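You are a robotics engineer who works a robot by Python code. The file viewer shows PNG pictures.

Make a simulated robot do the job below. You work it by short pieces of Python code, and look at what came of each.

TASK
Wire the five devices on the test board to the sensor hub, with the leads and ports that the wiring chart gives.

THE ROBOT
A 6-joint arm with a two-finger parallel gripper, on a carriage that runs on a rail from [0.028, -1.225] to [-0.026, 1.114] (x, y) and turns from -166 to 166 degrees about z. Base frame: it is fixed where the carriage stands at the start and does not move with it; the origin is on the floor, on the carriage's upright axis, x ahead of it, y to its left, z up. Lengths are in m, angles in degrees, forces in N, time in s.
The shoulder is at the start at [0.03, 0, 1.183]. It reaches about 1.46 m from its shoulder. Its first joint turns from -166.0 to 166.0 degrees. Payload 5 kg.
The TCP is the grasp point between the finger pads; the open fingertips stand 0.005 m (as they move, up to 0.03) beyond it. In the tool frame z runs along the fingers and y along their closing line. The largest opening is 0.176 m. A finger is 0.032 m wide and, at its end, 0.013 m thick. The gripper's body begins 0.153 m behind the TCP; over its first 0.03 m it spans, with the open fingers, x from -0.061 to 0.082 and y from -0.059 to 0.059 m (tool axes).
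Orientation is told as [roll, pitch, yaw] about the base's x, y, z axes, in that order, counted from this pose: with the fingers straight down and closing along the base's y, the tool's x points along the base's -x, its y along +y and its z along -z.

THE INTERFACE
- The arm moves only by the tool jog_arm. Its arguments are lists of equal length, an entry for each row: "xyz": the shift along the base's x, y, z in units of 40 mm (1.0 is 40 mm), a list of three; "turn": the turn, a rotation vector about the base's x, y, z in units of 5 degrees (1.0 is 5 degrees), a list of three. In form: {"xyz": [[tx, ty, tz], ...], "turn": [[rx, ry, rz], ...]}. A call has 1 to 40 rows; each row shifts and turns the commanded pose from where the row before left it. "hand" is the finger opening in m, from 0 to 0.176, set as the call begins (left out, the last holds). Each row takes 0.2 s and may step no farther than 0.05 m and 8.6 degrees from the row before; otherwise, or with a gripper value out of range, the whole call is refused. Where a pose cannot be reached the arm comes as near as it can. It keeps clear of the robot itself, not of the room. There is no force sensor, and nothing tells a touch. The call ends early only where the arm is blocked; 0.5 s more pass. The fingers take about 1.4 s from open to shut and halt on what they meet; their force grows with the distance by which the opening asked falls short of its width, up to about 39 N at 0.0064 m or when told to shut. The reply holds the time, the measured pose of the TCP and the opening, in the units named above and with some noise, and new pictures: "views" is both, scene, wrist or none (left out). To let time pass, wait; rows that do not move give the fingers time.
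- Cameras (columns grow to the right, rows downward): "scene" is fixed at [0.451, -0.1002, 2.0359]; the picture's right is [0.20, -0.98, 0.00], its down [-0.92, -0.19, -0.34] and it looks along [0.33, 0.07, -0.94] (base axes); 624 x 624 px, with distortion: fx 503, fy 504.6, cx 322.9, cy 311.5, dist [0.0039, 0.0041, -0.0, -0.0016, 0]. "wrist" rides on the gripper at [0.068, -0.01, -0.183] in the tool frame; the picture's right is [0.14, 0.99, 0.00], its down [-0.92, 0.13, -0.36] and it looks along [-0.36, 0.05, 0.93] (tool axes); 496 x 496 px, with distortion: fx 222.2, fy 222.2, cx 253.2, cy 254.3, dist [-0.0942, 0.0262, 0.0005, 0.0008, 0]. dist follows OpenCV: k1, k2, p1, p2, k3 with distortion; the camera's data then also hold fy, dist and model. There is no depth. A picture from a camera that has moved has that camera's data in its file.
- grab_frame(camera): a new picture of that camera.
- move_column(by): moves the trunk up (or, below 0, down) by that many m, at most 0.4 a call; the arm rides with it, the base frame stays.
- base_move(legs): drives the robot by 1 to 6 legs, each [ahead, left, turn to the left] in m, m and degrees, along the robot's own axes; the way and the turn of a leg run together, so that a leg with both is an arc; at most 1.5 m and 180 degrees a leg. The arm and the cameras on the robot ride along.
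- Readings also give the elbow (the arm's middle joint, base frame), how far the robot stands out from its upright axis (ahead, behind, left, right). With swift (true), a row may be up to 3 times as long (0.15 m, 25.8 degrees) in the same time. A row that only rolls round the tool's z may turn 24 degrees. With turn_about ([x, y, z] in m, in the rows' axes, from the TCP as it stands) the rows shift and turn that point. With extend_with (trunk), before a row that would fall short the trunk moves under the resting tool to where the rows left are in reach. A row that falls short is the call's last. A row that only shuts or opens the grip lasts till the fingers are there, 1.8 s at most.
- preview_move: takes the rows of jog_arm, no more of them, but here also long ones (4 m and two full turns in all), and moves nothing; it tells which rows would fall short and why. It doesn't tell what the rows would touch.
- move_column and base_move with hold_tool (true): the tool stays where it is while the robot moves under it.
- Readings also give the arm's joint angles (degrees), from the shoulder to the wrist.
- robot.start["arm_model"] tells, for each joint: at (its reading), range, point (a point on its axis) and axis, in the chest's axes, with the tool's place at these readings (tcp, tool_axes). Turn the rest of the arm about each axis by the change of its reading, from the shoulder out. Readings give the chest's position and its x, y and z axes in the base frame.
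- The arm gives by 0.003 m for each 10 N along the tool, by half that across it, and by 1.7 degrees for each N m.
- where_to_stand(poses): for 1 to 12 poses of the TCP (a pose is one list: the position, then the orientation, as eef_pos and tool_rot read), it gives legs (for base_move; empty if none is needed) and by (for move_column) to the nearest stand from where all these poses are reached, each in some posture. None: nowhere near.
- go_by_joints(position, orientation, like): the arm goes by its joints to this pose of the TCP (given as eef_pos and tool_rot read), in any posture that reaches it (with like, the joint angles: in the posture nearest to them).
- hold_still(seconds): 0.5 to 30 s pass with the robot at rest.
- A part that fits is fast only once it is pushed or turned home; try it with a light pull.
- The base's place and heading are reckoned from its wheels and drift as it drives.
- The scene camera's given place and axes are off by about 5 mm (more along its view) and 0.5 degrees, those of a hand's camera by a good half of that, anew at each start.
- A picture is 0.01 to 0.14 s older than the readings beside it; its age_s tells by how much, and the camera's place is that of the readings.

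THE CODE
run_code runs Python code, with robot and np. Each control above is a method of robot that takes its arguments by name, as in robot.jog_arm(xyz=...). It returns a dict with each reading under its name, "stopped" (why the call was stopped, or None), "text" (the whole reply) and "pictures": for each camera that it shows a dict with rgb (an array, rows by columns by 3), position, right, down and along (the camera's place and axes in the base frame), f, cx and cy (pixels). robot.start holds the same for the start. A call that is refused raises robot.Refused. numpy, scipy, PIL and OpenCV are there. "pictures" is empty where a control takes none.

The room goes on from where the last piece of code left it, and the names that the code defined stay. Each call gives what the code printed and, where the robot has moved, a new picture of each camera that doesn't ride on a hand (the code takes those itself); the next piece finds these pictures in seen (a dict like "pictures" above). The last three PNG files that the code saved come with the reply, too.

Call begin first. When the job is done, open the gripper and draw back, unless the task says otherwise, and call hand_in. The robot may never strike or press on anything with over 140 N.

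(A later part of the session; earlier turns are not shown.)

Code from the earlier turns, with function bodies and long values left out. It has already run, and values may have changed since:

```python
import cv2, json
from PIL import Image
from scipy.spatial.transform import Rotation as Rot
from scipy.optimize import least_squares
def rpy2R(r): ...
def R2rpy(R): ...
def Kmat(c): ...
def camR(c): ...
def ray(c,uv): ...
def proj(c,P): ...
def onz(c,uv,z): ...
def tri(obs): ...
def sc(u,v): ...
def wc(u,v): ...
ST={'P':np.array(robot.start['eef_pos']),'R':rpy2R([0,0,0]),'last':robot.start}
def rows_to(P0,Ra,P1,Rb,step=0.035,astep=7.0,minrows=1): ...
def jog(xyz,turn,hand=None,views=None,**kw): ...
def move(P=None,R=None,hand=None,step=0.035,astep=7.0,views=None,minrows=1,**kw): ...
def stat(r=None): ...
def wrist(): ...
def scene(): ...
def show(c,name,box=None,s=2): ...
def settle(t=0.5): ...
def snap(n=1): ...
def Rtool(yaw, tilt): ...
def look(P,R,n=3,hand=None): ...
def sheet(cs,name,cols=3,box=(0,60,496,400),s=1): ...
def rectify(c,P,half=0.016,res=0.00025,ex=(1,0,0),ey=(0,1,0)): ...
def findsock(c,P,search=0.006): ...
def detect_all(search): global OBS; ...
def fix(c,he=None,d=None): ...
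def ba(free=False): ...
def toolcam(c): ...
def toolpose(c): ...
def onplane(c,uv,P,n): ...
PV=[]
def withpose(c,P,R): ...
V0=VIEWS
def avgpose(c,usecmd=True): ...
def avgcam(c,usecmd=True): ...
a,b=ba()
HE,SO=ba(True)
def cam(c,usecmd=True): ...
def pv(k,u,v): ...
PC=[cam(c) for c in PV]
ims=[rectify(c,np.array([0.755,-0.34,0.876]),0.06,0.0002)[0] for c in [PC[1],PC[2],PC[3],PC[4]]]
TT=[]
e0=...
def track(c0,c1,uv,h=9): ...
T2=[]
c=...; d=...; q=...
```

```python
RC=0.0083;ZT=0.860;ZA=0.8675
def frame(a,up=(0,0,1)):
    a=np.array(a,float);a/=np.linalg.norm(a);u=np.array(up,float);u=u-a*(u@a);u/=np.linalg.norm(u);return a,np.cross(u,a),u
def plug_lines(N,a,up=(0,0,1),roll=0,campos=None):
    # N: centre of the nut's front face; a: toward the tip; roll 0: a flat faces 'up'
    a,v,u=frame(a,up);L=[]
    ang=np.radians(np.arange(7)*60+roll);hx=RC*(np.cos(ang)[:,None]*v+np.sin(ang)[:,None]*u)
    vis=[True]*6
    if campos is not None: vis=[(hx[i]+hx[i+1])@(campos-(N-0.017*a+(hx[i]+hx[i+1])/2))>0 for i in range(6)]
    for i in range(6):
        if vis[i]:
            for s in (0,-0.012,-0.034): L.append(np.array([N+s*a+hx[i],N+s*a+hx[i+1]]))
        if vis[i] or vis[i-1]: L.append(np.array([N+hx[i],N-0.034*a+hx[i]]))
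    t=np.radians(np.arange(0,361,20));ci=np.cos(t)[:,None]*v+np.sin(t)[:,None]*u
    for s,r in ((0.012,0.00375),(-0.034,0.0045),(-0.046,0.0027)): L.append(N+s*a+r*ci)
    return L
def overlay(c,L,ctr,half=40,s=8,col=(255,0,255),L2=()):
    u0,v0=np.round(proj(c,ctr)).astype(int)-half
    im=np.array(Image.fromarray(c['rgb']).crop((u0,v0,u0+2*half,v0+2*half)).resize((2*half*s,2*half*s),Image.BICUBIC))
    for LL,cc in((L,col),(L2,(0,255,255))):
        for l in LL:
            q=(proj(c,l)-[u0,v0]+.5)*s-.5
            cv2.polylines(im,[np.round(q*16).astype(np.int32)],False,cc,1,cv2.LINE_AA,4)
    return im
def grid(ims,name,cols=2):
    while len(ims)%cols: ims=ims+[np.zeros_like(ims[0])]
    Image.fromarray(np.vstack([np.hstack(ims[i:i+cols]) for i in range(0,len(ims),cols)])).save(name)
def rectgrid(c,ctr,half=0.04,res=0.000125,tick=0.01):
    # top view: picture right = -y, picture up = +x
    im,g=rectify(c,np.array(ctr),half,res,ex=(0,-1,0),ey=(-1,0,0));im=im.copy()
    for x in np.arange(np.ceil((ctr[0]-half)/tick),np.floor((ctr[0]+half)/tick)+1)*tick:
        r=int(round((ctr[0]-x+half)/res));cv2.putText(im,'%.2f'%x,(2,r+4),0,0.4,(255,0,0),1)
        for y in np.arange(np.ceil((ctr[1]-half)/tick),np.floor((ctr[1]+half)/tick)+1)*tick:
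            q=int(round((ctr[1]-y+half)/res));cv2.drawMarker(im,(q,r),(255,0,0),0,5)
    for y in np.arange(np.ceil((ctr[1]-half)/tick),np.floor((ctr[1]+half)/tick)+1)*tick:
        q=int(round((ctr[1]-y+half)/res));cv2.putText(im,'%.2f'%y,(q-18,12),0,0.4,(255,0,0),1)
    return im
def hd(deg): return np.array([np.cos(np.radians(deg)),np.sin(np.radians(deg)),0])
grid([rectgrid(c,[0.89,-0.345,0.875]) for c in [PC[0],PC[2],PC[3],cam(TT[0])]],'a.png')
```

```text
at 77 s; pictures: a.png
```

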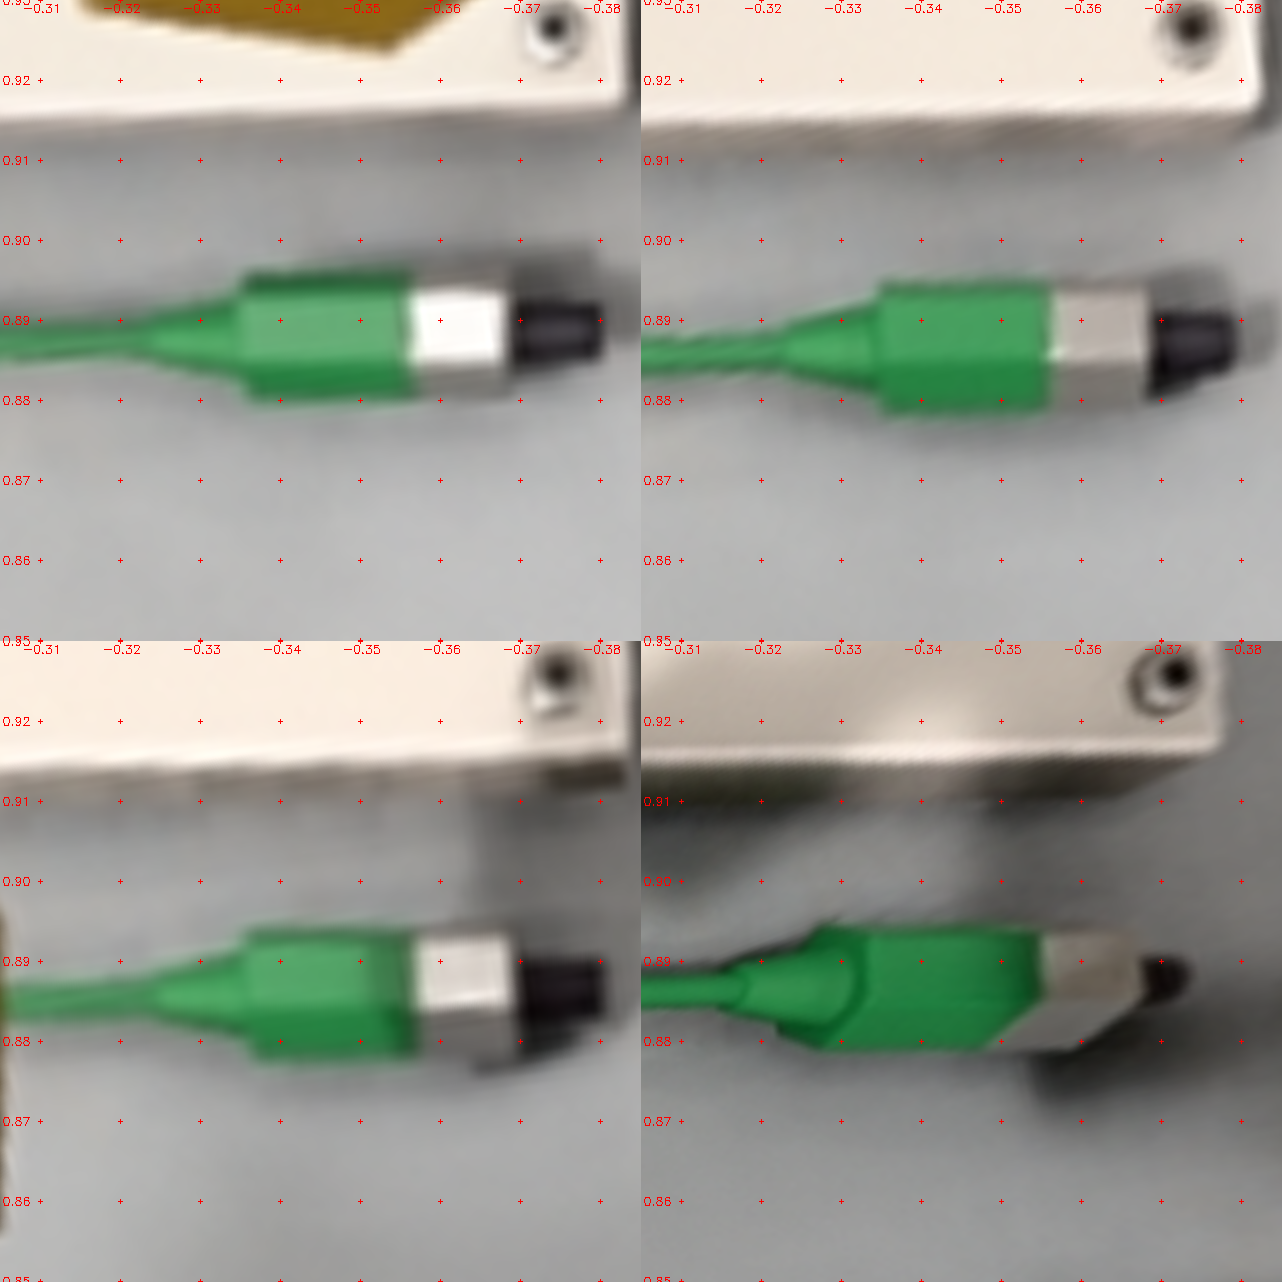

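```python
RC=0.0081;ZA=0.867
def grasp_pose(N,h,back=0.0345,z=0.8915):
    a=hd(h);P=np.array([N[0],N[1],z])-back*a;return P,Rtool(h,45)
N=np.array([0.8895,-0.3685,ZA]);h=-89
P,R=grasp_pose(N,h);P[0]-=0.0012
move([0.86,-0.40,0.93],hand=0.024)
move(P+[0,0,0.035],R);c1=look(P+[0,0,0.018],R);C1=cam(c1)
def pads(P,R,w,zt=0.028):
    return [P+np.array([[0.016,s*w/2,-0.01],[0.016,s*w/2,zt],[-0.016,s*w/2,zt],[-0.016,s*w/2,-0.01]])@R.T for s in(-1,1)]
Pa,Ra=avgpose(c1)
grid([overlay(C1,plug_lines(N,hd(h),campos=C1['position']),N-0.02*hd(h),L2=pads(Pa,Ra,0.024)),overlay(C1,pads(Pa-[0,0,0.018],Ra,0.024),N-0.02*hd(h))],'a.png')
```

```text
t 81.6 pos [0.8894, -0.3364, 0.9099] rot [0.6, -44.5, -89.2] w 0.0239 err mm [ 1.7 -2.4  0.4] deg [ 0.51 -0.42  0.22] q [6.8, 55.5, 0.0, 90.9, -66.1, 49.5, 134.5] chest [-0.0005, -0.0002, 1.1835]
at 82 s; pictures: scene, a.png
```

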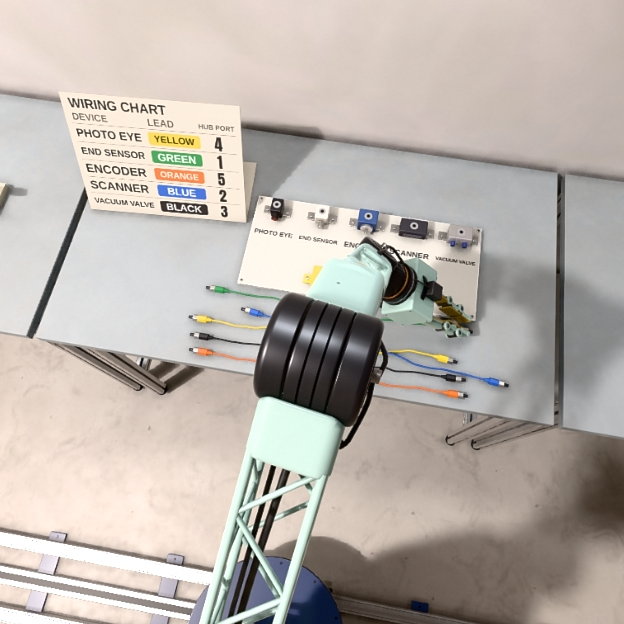

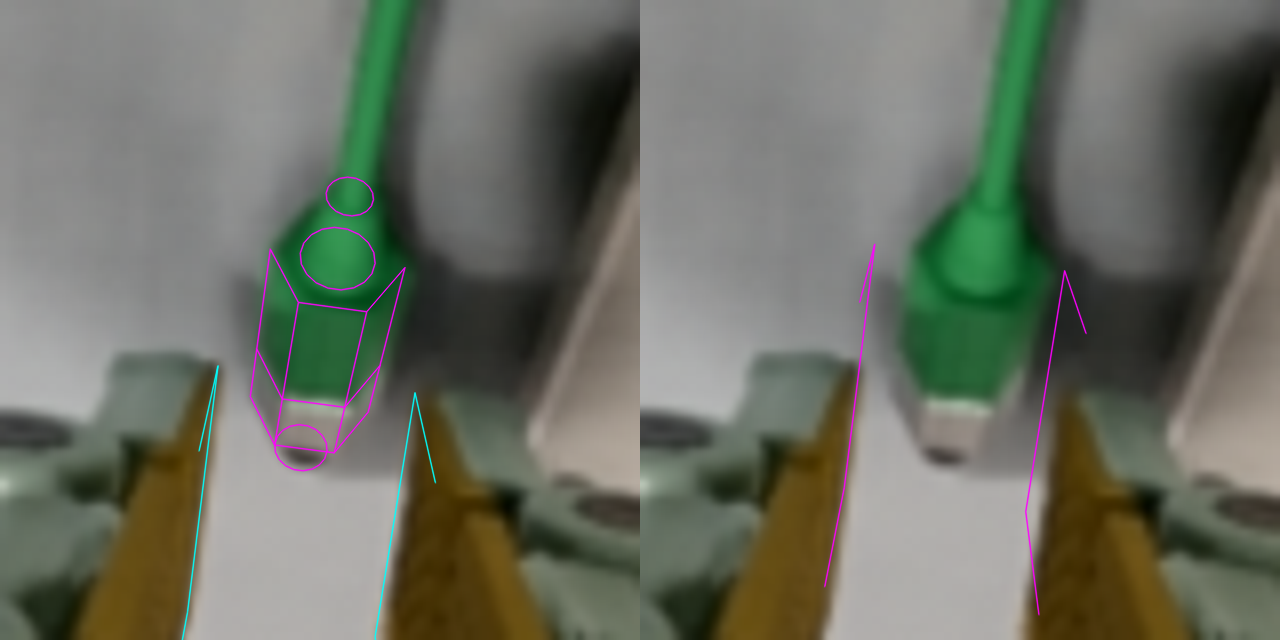

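```python
move(P,R,step=0.006);settle();stat();c2=snap(3)
move(hand=0.0,minrows=6);settle();stat();c3=snap(3)
C2=cam(c2);C3=cam(c3)
grid([overlay(C2,plug_lines(N,hd(h),campos=C2['position']),N-0.02*hd(h)),overlay(C2,[],N-0.02*hd(h)),overlay(C3,plug_lines(N,hd(h),campos=C3['position']),N-0.02*hd(h)),overlay(C3,[],N-0.02*hd(h))],'a.png')
```

```text
t 83.0 pos [0.8888, -0.3359, 0.8922] rot [0.6, -44.6, -89.2] w 0.0239 err mm [ 1.1 -1.9  0.7] deg [ 0.41 -0.42  0.22] q [6.8, 56.7, 0.0, 90.8, -66.9, 49.1, 135.8] chest [-0.0004, -0.0002, 1.1835]
t 85.3 pos [0.8887, -0.336, 0.8923] rot [0.6, -44.8, -89.2] w 0.0174 err mm [ 1.  -2.   0.8] deg [ 0.21 -0.42  0.22] q [6.8, 56.7, 0.0, 90.8, -66.9, 49.1, 135.8] chest [-0.0005, -0.0002, 1.1835]
at 85 s; pictures: scene, a.png
```

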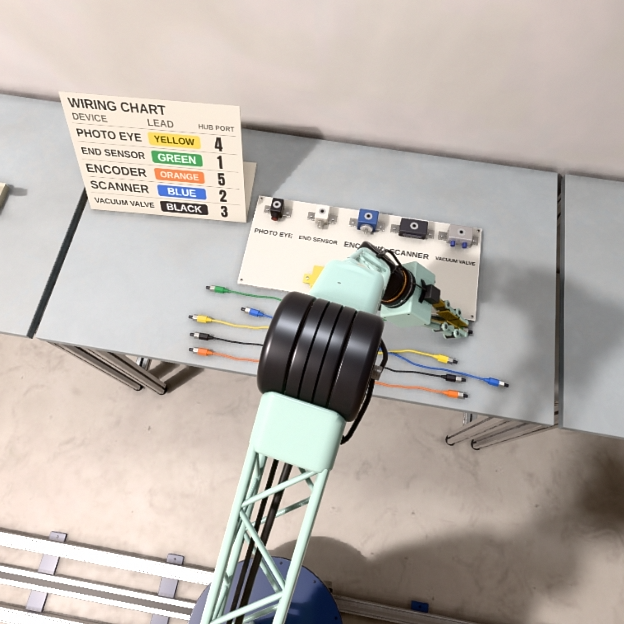

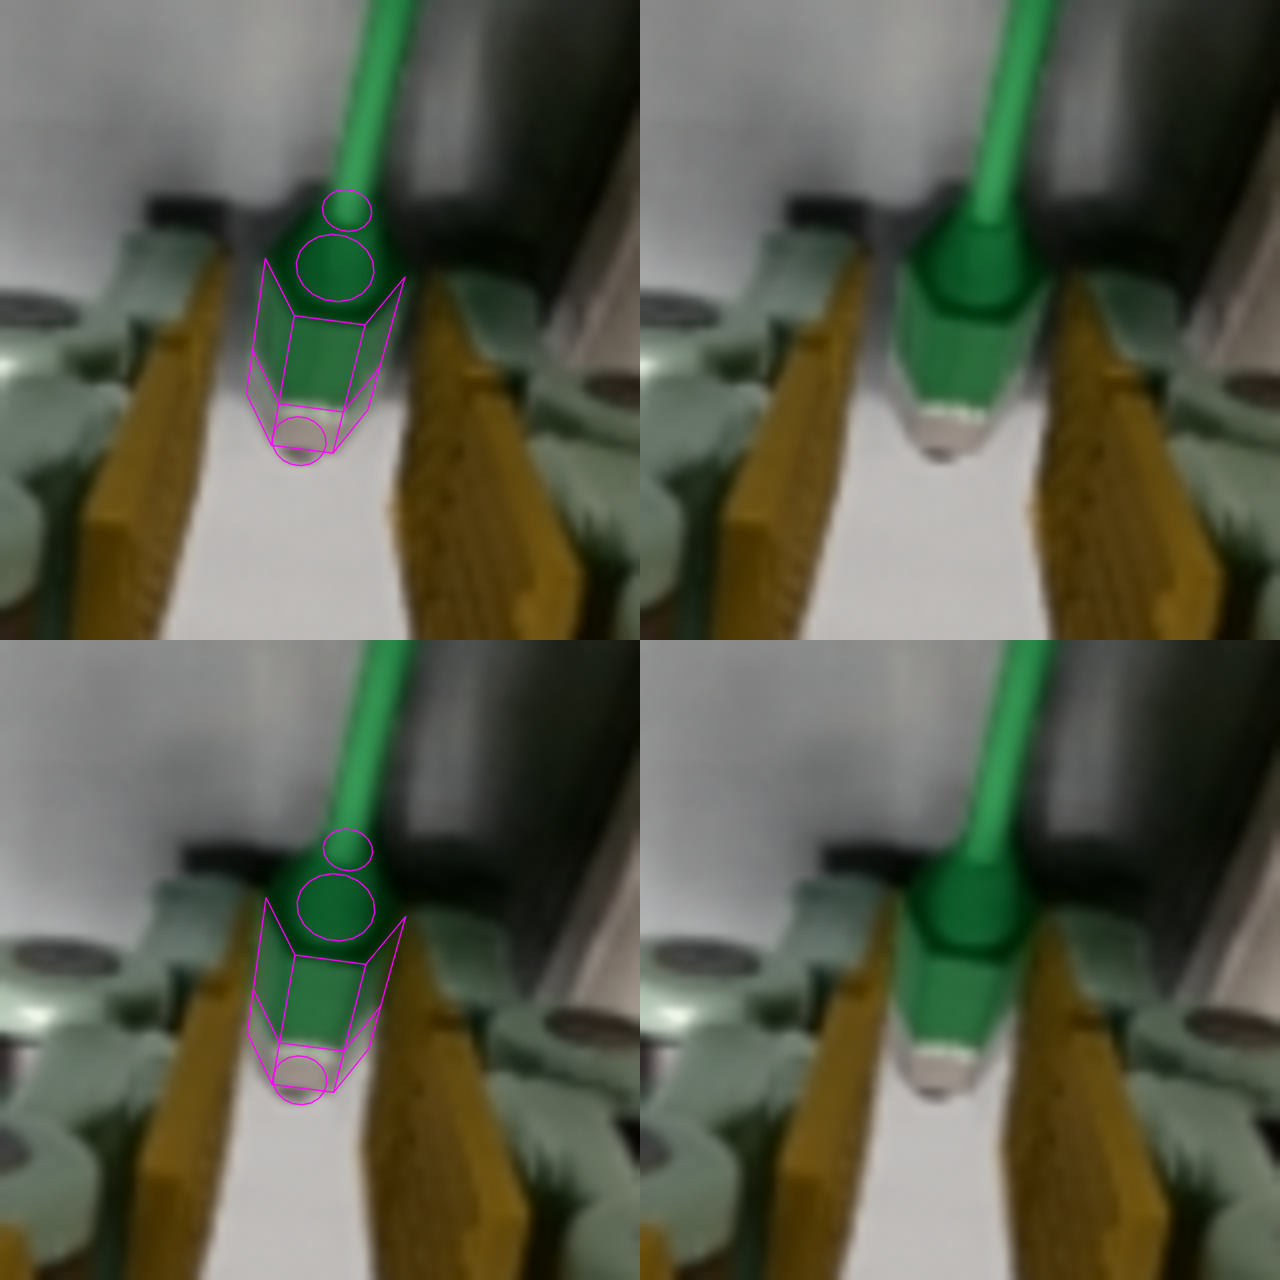

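```python
Pa,Ra=avgpose(c3)
G={'N':Ra.T@(N-Pa),'a':Ra.T@hd(h),'up':Ra.T@np.array([0,0,1.])};print(G)
def inhand(c,G,L2=()):
    tc=toolcam(c);ctr=np.array([0,0,0.028])
    return [overlay(tc,plug_lines(G['N'],G['a'],G['up'],campos=tc['position']),ctr,half=32,s=10,L2=L2),overlay(tc,[],ctr,half=32,s=10)]
move(P+[0,0.005,0.04],step=0.012);settle();stat();c4=snap(3)
grid(inhand(c3,G)+inhand(c4,G),'a.png')
```

```text
{'N': array([-0.0065,  0.001 ,  0.0417]), 'a': array([-0.7094, -0.0022,  0.7048]), 'up': array([-0.7048,  0.0049, -0.7094])}
t 87.1 pos [0.8887, -0.3306, 0.933] rot [0.5, -44.6, -89.1] w 0.0174 err mm [ 1.  -1.6  1.5] deg [ 0.41 -0.35  0.25] q [6.4, 53.9, 0.0, 91.1, -64.8, 50.3, 133.0] chest [-0.0005, -0.0002, 1.1835]
at 87 s; pictures: scene, a.png
```

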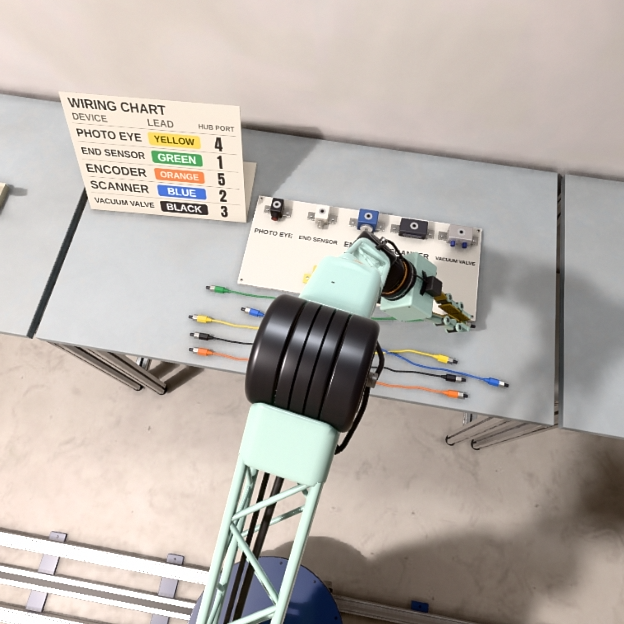

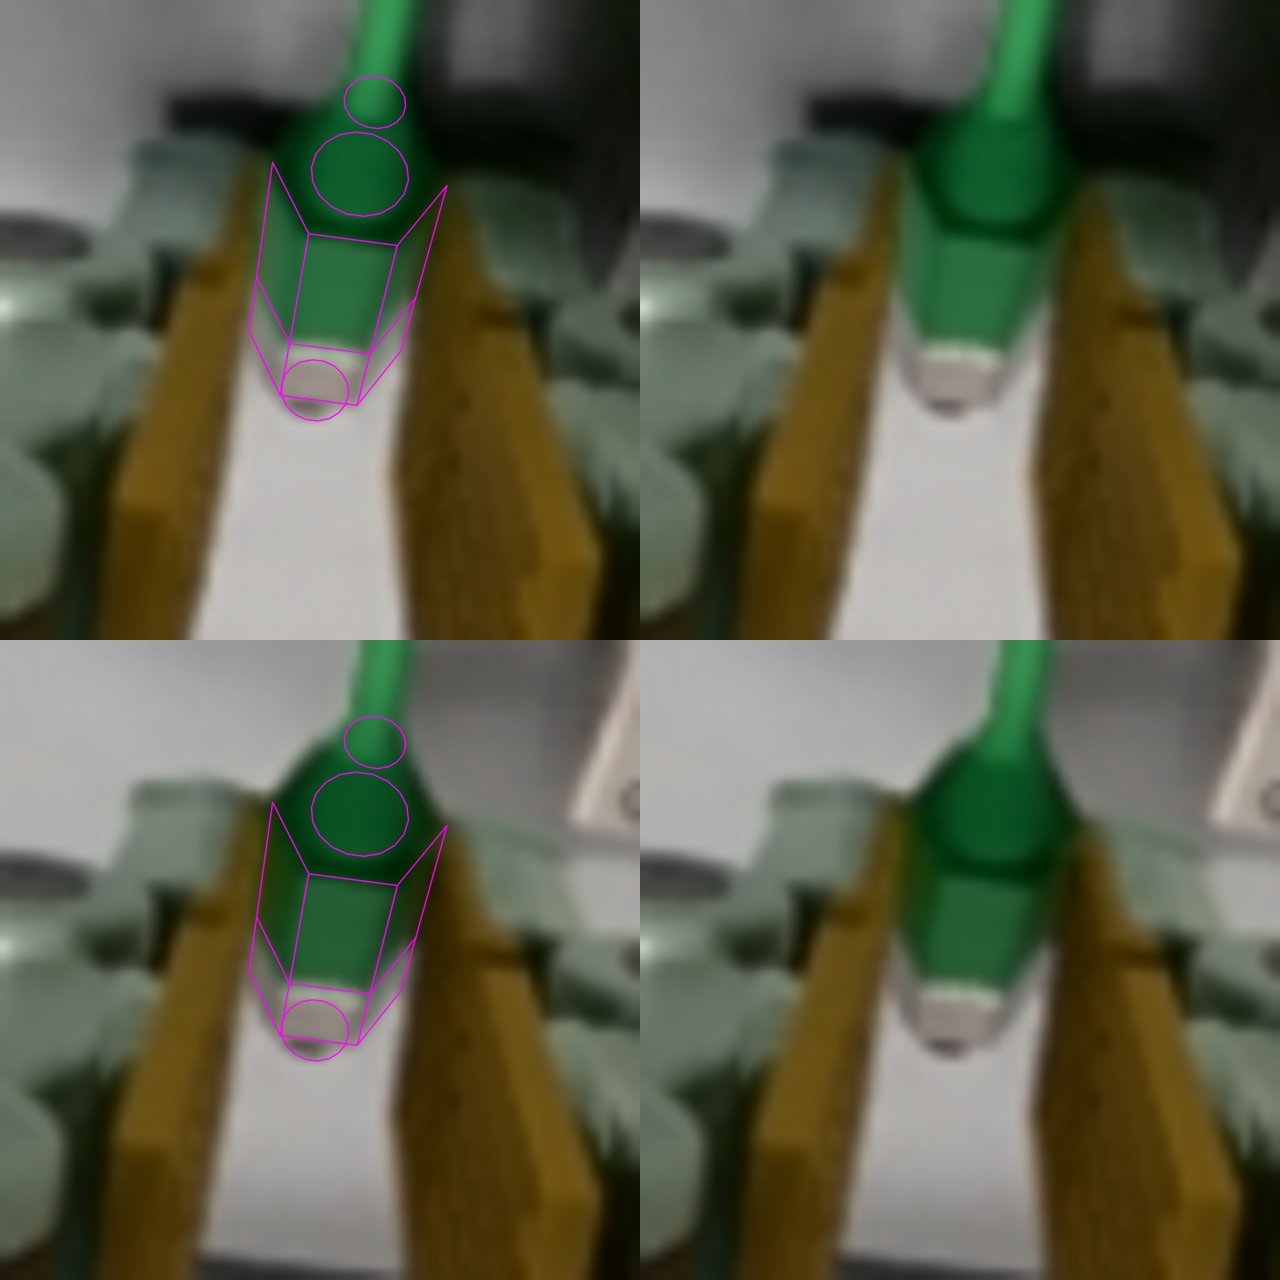

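```python
G['N'][1]=0.0006;G['a'][1]=0;G['a']/=np.linalg.norm(G['a'])
def ins_R(G,yaw):
    # tool orientation with the plug pointing straight down; yaw as in Rtool
    R=Rtool(yaw,-45);a=R@G['a'];v=np.cross(a,[0,0,-1.]);return Rot.from_rotvec(v/max(np.linalg.norm(v),1e-9)*np.arcsin(np.linalg.norm(v))).as_matrix()@R
move([0.885,-0.27,0.97],Rtool(-89,20),step=0.015,astep=5)
move([0.89,-0.13,0.99],ins_R(G,-89),step=0.015,astep=5);settle();stat()
c=snap(2);show(c,'a.png',(0,0,496,400),2.5)
grid(inhand(c,G),'b.png')
```

```text
t 92.2 pos [0.8919, -0.1321, 0.9913] rot [0.6, 45.4, -89.1] w 0.0174 err mm [ 1.9 -2.1  1.3] deg [ 0.22 -0.42 -0.53] q [23.1, 55.7, 0.0, 77.2, 42.9, 74.2, 43.8] chest [-0.0005, -0.0002, 1.1835]
at 92 s; pictures: scene, a.png, b.png
```

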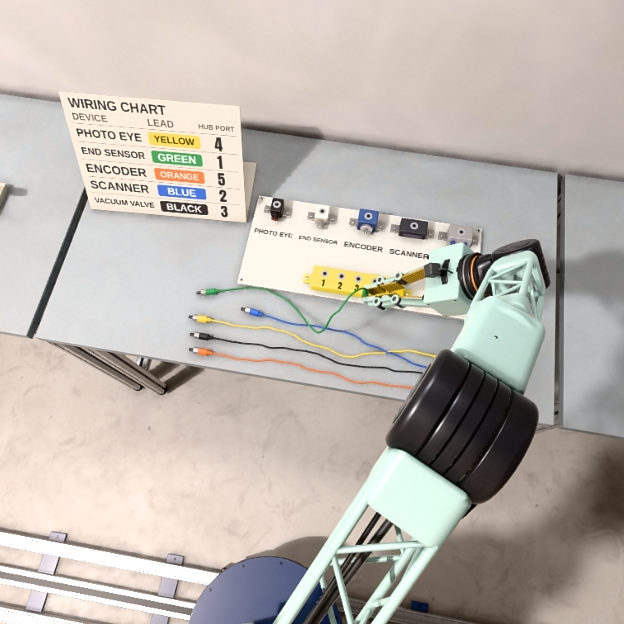

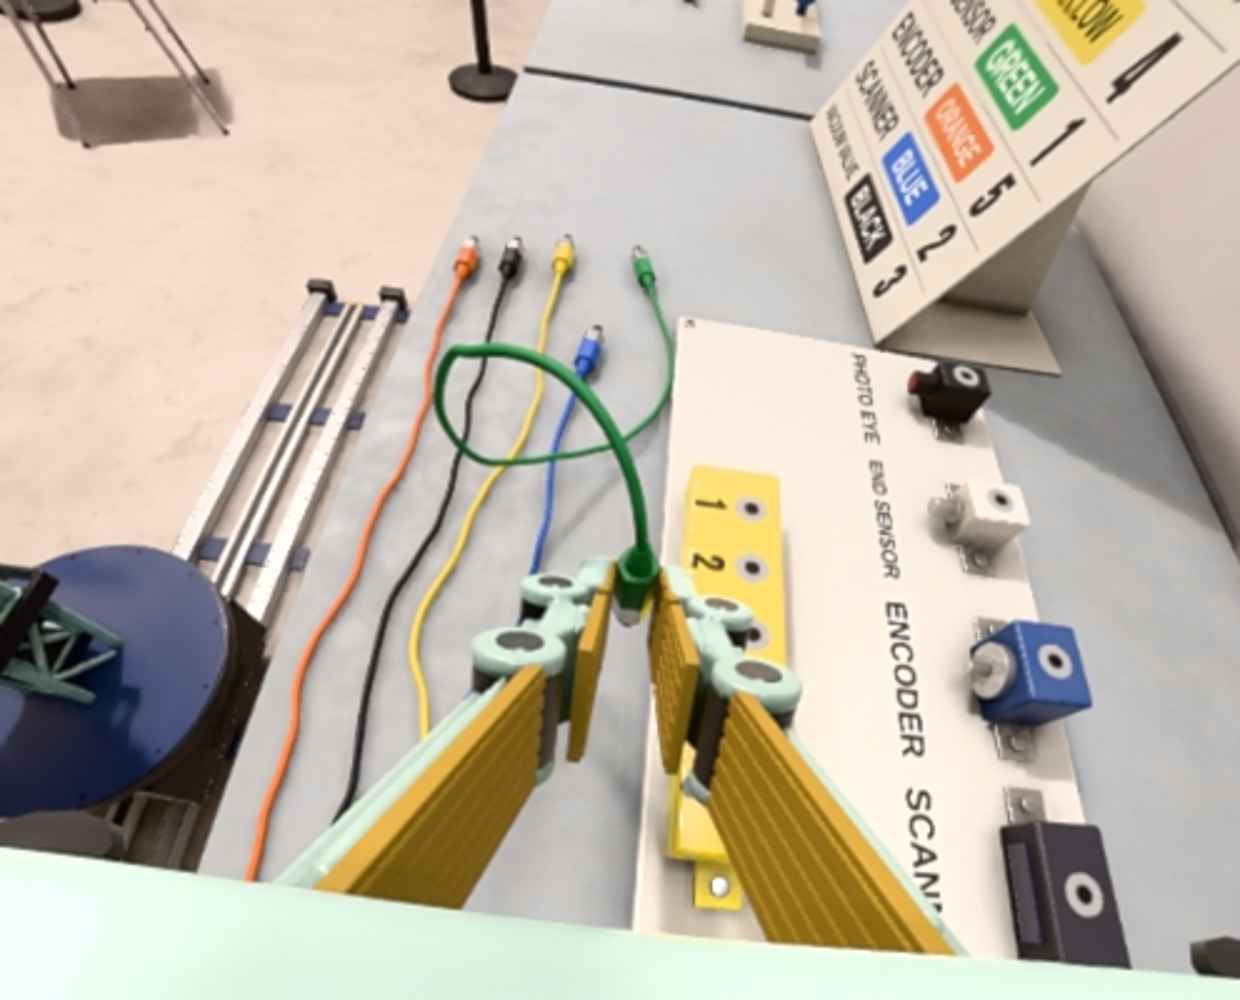

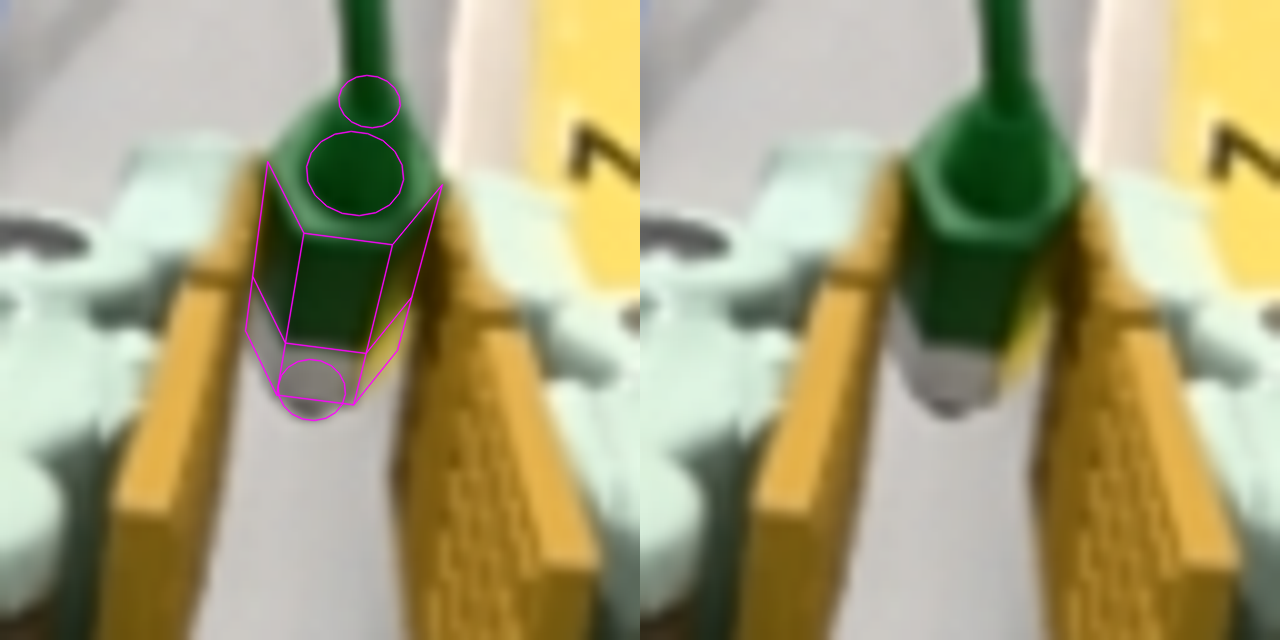

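```python
FREE=set(SO)
def locate(c,usecmd=True,names=None,verbose=True):
    C=cam(c,usecmd);obs=[]
    for n in (names or FREE):
        f=findsock(C,SO[n],0.004)
        if f and f[3]>50 and f[2]>0.86: obs.append((n,f[0],f[2]))
    Pa,Ra=avgpose(c,usecmd)
    def mk(x): return Pa+x[:3],Rot.from_rotvec(x[3:]).as_matrix()@Ra
    def res(x):
        Cx=fix(withpose(c,*mk(x)))
        return np.r_[np.ravel([(proj(Cx,SO[n])-uv)/0.12 for n,uv,q in obs]),x[:3]/0.0006,x[3:]/0.002]
    s=least_squares(res,np.zeros(6),loss='soft_l1',x_scale=0.001)
    if verbose: print(' loc',[(n,round(float(q),2),np.round(e*0.12,2).tolist()) for (n,uv,q),e in zip(obs,s.fun[:2*len(obs)].reshape(-1,2))],'d',np.round(s.x[:3]*1000,2),np.degrees(s.x[3:]).round(2))
    P,R=mk(s.x);return P,R,fix(withpose(c,P,R))
def plugerr(c,G,name,usecmd=True,verbose=True):
    P,R,C=locate(c,usecmd,verbose=verbose);Nw=P+R@G['N'];aw=R@G['a'];tip=Nw+0.0115*aw
    print(' tip-socket mm',np.round((tip-SO[name])*1000,2),'nut',np.round((Nw-SO[name])*1000,2),'lean deg',np.degrees(aw[:2]).round(2),'w',c['read']['width'])
    return tip-SO[name],aw,C,P,R
def circ(P,r):
    t=np.radians(np.arange(0,361,15));return P+r*np.c_[np.cos(t),np.sin(t),0*t]
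def showins(c,G,name,C,P,R):
    L=plug_lines(P+R@G['N'],R@G['a'],R@G['up'],campos=C['position']);ctr=P+R@np.array([0,0,0.028])
    return [overlay(C,L,ctr,half=32,s=10,L2=[circ(SO[name],0.0042),circ(SO[name],0.0095)]),overlay(C,[],ctr,half=32,s=10)]
RI=ins_R(G,-89);tgt='h1'
def at(hn): return SO[tgt]+[0,0,hn]-RI@G['N']
move(at(0.06)+[-0.03,-0.02,0],RI,step=0.015)
move(at(0.035),RI,step=0.01);settle();stat();c=snap(3)
e,aw,C,P,R=plugerr(c,G,tgt)
grid(showins(c,G,tgt,C,P,R),'b.png');show(c,'a.png',(0,0,496,400),2.5)
```

```text
t 96.1 pos [0.9603, -0.025, 0.9711] rot [0.6, 45.5, -89.1] w 0.0174 err mm [ 1.6 -1.2  0.5] deg [ 0.32 -0.42 -0.53] q [15.7, 59.1, 0.0, 71.7, 46.2, 71.8, 49.5] chest [-0.0005, -0.0002, 1.1835]
 loc [('h2', 0.93, [0.01, 0.09]), ('h1', 0.97, [-0.09, -0.09]), ('eye', 0.97, [0.06, 0.07]), ('enc', 0.99, [-0.05, -0.12]), ('end', 0.98, [0.08, 0.03])] d [-0.04  0.48 -0.23] [ 0.03  0.03 -0.12]
 tip-socket mm [ 0.98 -0.12 23.64] nut [ 0.92 -0.16 35.14] lean deg [0.27 0.21] w 0.0174
at 96 s; pictures: scene, b.png, a.png
```

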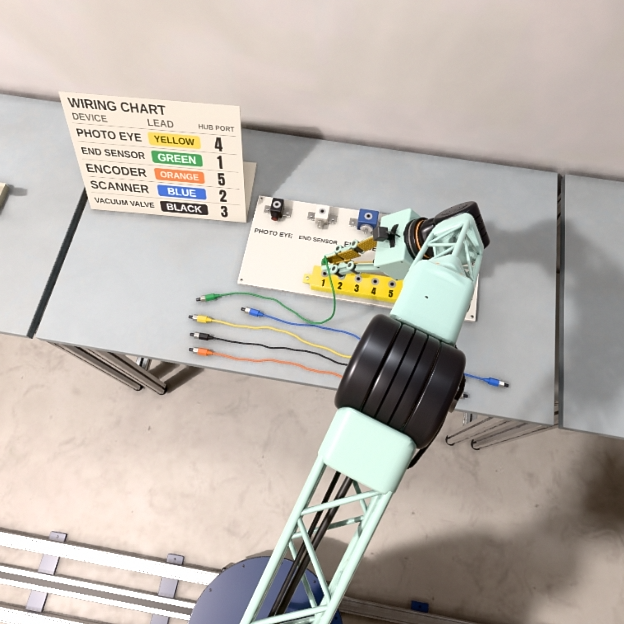

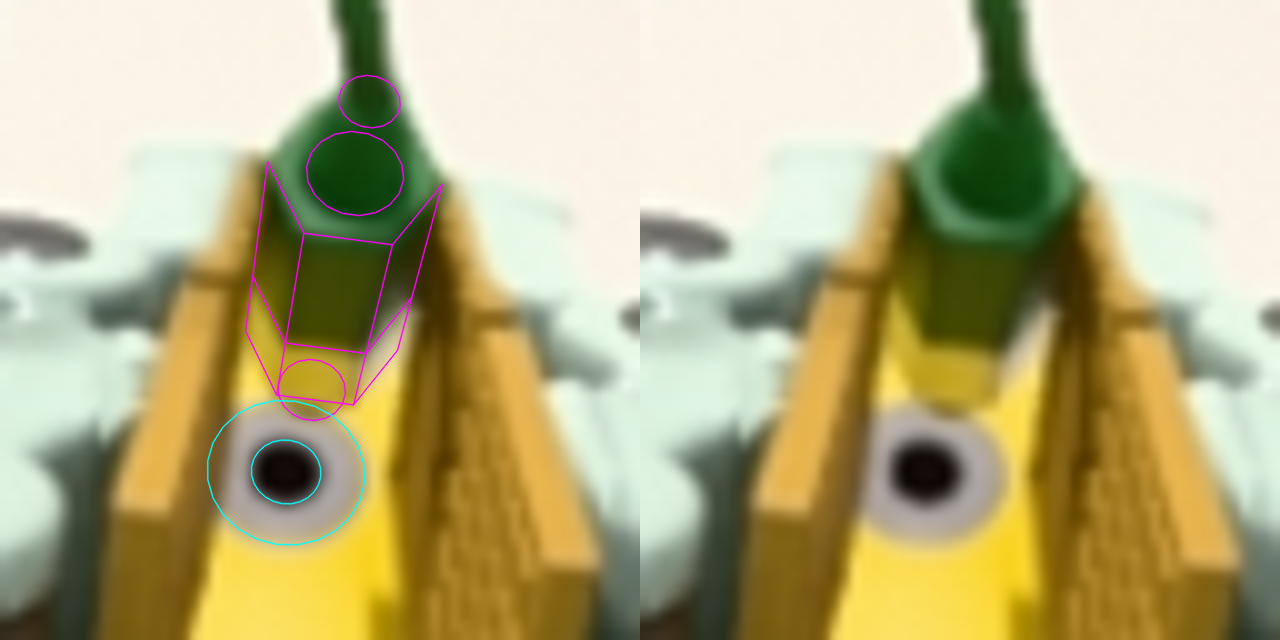

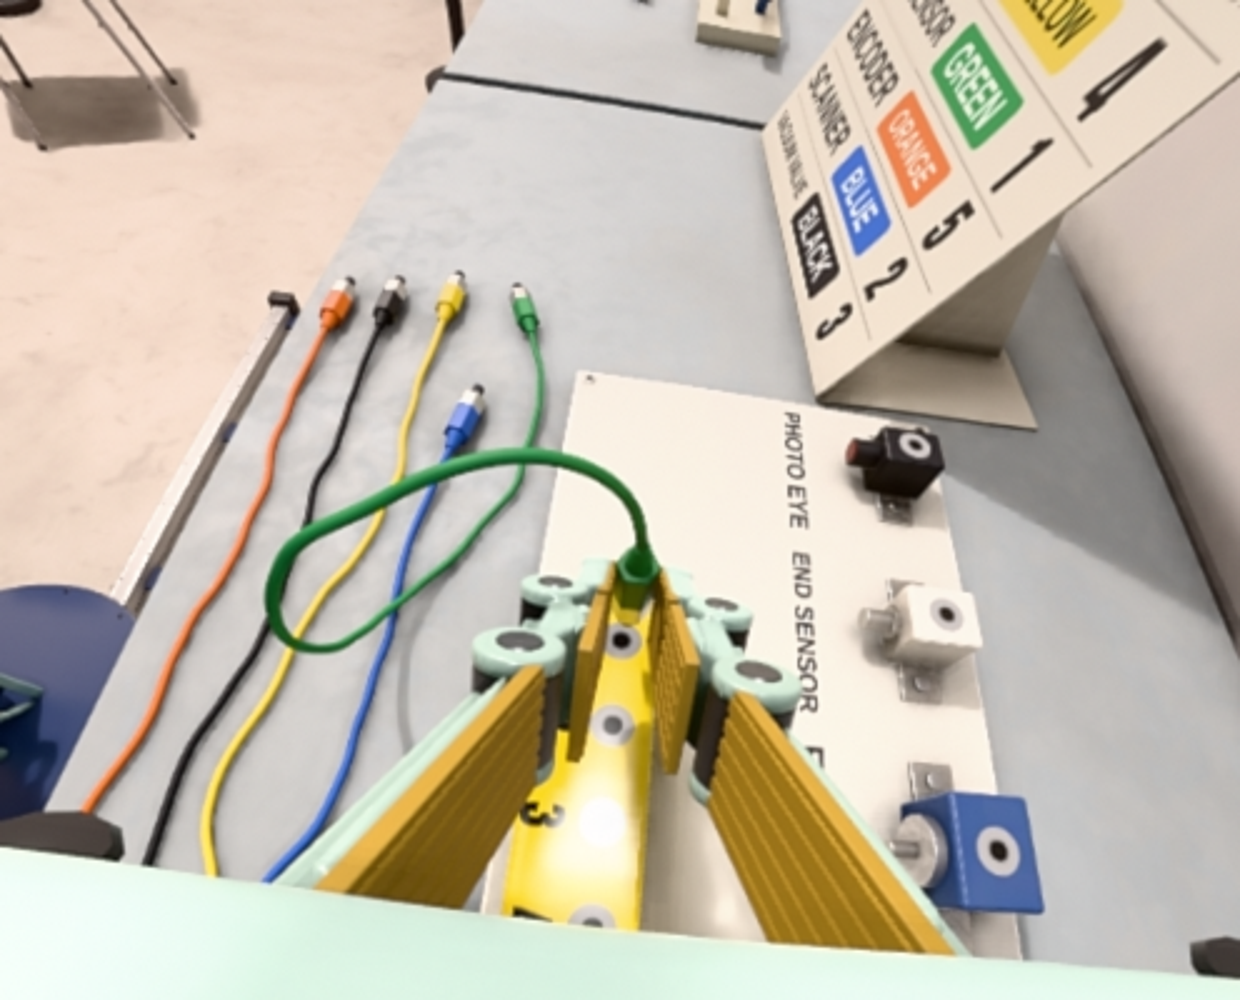

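```python
def align(G,tgt,htip,tol=0.0003,n=4,first=None):
    e=first
    for i in range(n):
        if e is not None: move(ST['P']-e+[0,0,htip],step=0.006)
        settle();c=snap(3);e,aw,C,P,R=plugerr(c,G,tgt,verbose=False)
        if np.hypot(*e[:2])<tol and abs(e[2]-htip)<0.001: break
    return e,c,C,P,R
e,c,C,P,R=align(G,tgt,0.016,first=e)
FREE.discard(tgt)
e,c,C,P,R=align(G,tgt,0.003,first=e)
ims=showins(c,G,tgt,C,P,R)
P0=ST['P'].copy();z0=e[2]
for d in [0.003,0.005,0.007,0.009]:
    move(P0-[0,0,d]);settle();c=snap(2);print('cmd tip',round((z0-d)*1000,1),end='');e,aw,C,P,R=plugerr(c,G,tgt,False,False)
    if e[2]-(z0-d)>0.002: break
grid(ims+showins(c,G,tgt,C,P,R),'a.png')
```

```text
tip-socket mm [ 0.   -0.13 16.05] nut [-0.06 -0.17 27.55] lean deg [0.3  0.21] w 0.0174
 tip-socket mm [0.14 0.13 2.45] nut [ 0.1   0.09 13.95] lean deg [0.25 0.21] w 0.0174
cmd tip -0.5 tip-socket mm [-0.14  0.25 -0.03] nut [-0.21  0.22 11.47] lean deg [0.35 0.15] w 0.0174
cmd tip -2.5 tip-socket mm [ 0.29  0.43 -1.89] nut [0.22 0.38 9.61] lean deg [0.36 0.27] w 0.0174
cmd tip -4.5 tip-socket mm [ 0.16  0.37 -3.3 ] nut [0.07 0.3  8.2 ] lean deg [0.47 0.34] w 0.0174
cmd tip -6.5 tip-socket mm [ 0.18  0.3  -5.22] nut [0.1  0.23 6.28] lean deg [0.39 0.38] w 0.0174
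at 103 s; pictures: scene, a.png
```

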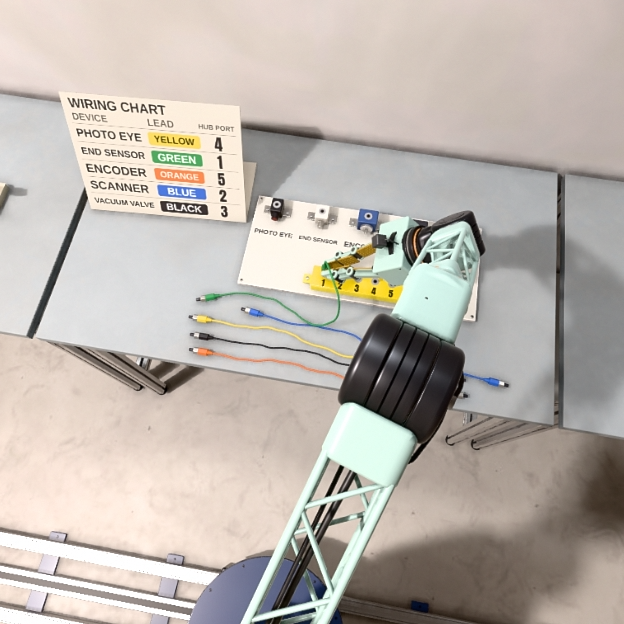

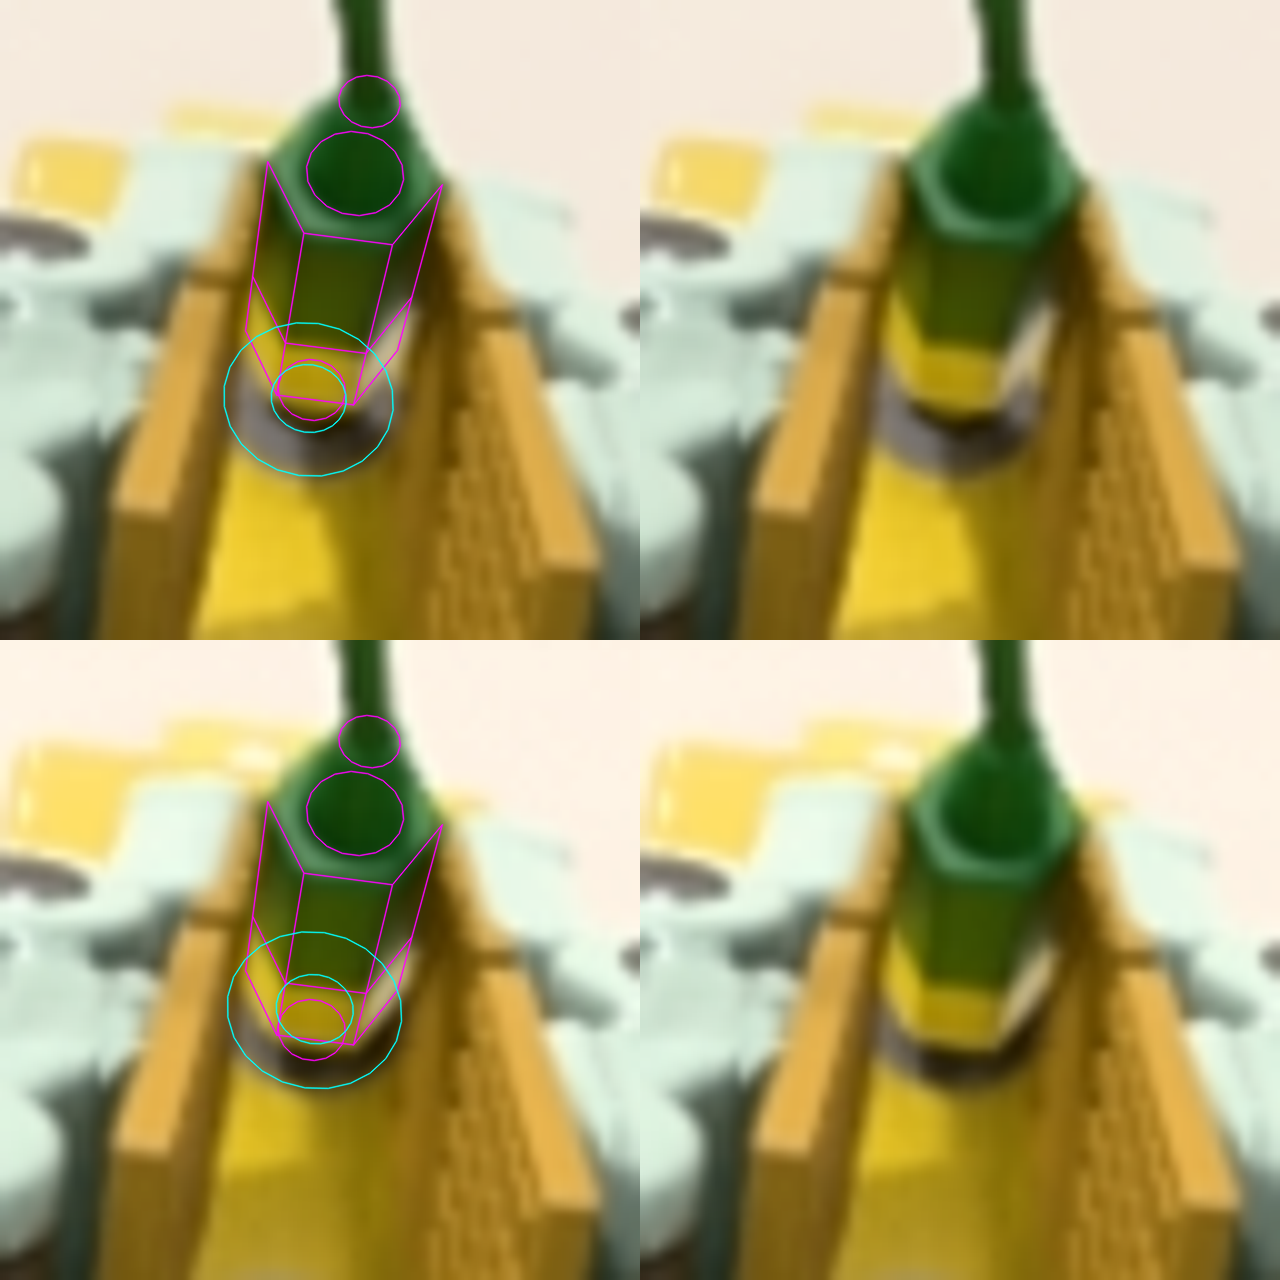

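```python
for d in [0.0105,0.012,0.0135,0.015,0.0165,0.018,0.0195]:
    move(P0-[0,0,d]);settle();c=snap(2);print('cmd tip',round((z0-d)*1000,1),end='');e,aw,C,P,R=plugerr(c,G,tgt,False,False)
    if e[2]-(z0-d)>0.0045: break
stat()
grid(showins(c,G,tgt,C,P,R),'a.png')
```

```text
cmd tip -8.0 tip-socket mm [ 0.28  0.37 -5.87] nut [0.19 0.26 5.63] lean deg [0.42 0.52] w 0.0174
cmd tip -9.5 tip-socket mm [ 0.28  0.24 -6.88] nut [0.18 0.1  4.62] lean deg [0.49 0.69] w 0.0174
cmd tip -11.0 tip-socket mm [ 0.28  0.32 -7.26] nut [0.19 0.16 4.24] lean deg [0.43 0.78] w 0.0174
cmd tip -12.5 tip-socket mm [ 0.26  0.12 -7.79] nut [ 0.18 -0.07  3.7 ] lean deg [0.39 0.93] w 0.0174
t 107.1 pos [0.9578, -0.0251, 0.9403] rot [0.6, 46.2, -89.0] w 0.0174 err mm [ 0.  -1.6  5.4] deg [ 1.02 -0.4  -0.43] q [15.9, 61.2, 0.0, 71.6, 47.2, 71.0, 47.6] chest [-0.001, -0.0001, 1.1835]
at 107 s; pictures: scene, a.png
```

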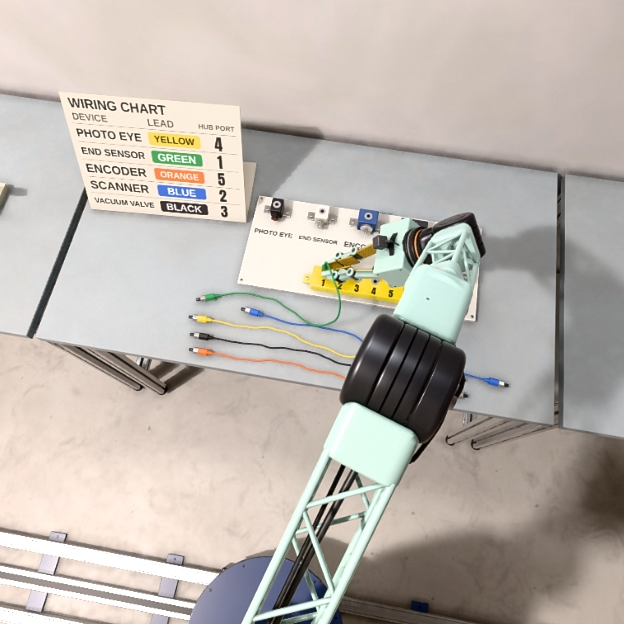

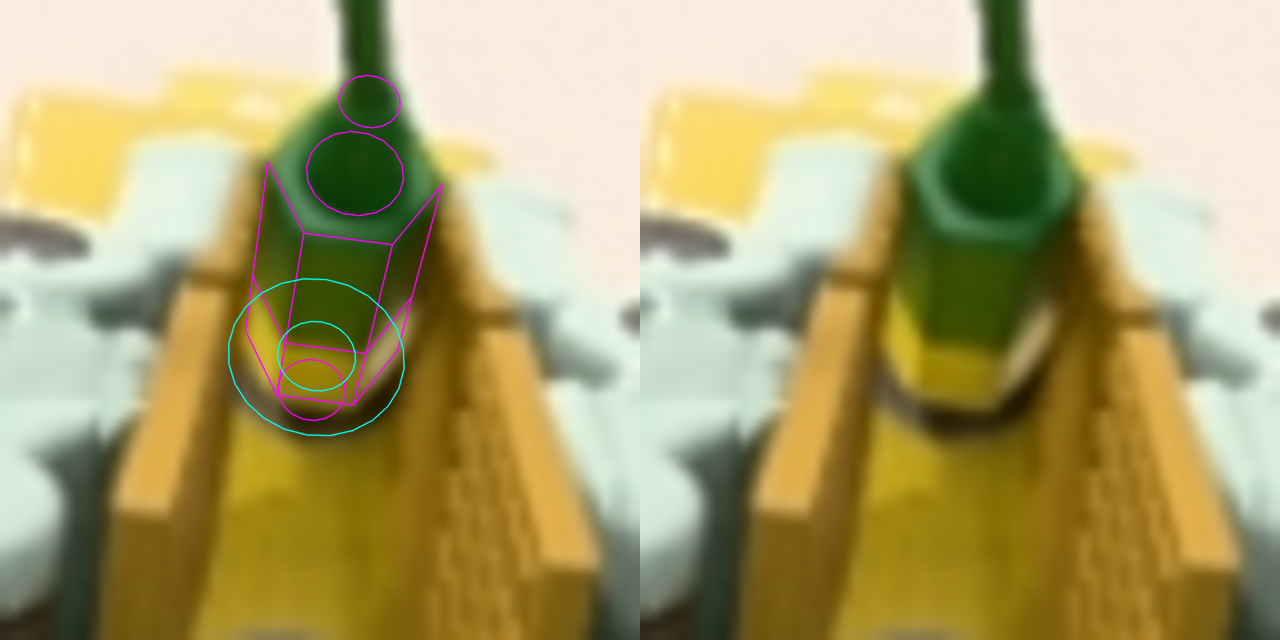

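```python
for d in [0.0165,0.018,0.0195,0.021,0.0225]:
    move(P0-[0,0,d]);settle();c=snap(2);print('cmd tip',round((z0-d)*1000,1),end='');e,aw,C,P,R=plugerr(c,G,tgt,False,False)
    if e[2]-(z0-d)>0.0085: break
stat()
grid(showins(c,G,tgt,C,P,R),'a.png')
```

```text
cmd tip -14.0 tip-socket mm [  0.3    0.2  -11.05] nut [0.21 0.05 0.45] lean deg [0.44 0.76] w 0.0174
cmd tip -15.5 tip-socket mm [  0.45   0.25 -11.89] nut [ 0.38  0.09 -0.39] lean deg [0.38 0.78] w 0.0174
cmd tip -17.0 tip-socket mm [  0.51   0.23 -11.94] nut [ 0.44  0.05 -0.44] lean deg [0.36 0.94] w 0.0174
cmd tip -18.5 tip-socket mm [  0.35   0.3  -11.98] nut [ 0.26  0.11 -0.48] lean deg [0.44 0.98] w 0.0174
cmd tip -20.0 tip-socket mm [  0.32   0.26 -11.86] nut [ 0.24  0.02 -0.37] lean deg [0.42 1.17] w 0.0174
t 111.7 pos [0.9593, -0.0256, 0.9352] rot [0.7, 46.4, -89.1] w 0.0174 err mm [ 1.5 -2.1  7.8] deg [ 1.22 -0.47 -0.6 ] q [16.0, 61.6, 0.0, 71.4, 47.4, 71.1, 47.4] chest [-0.0005, -0.0002, 1.1834]
at 112 s; pictures: scene, a.png
```

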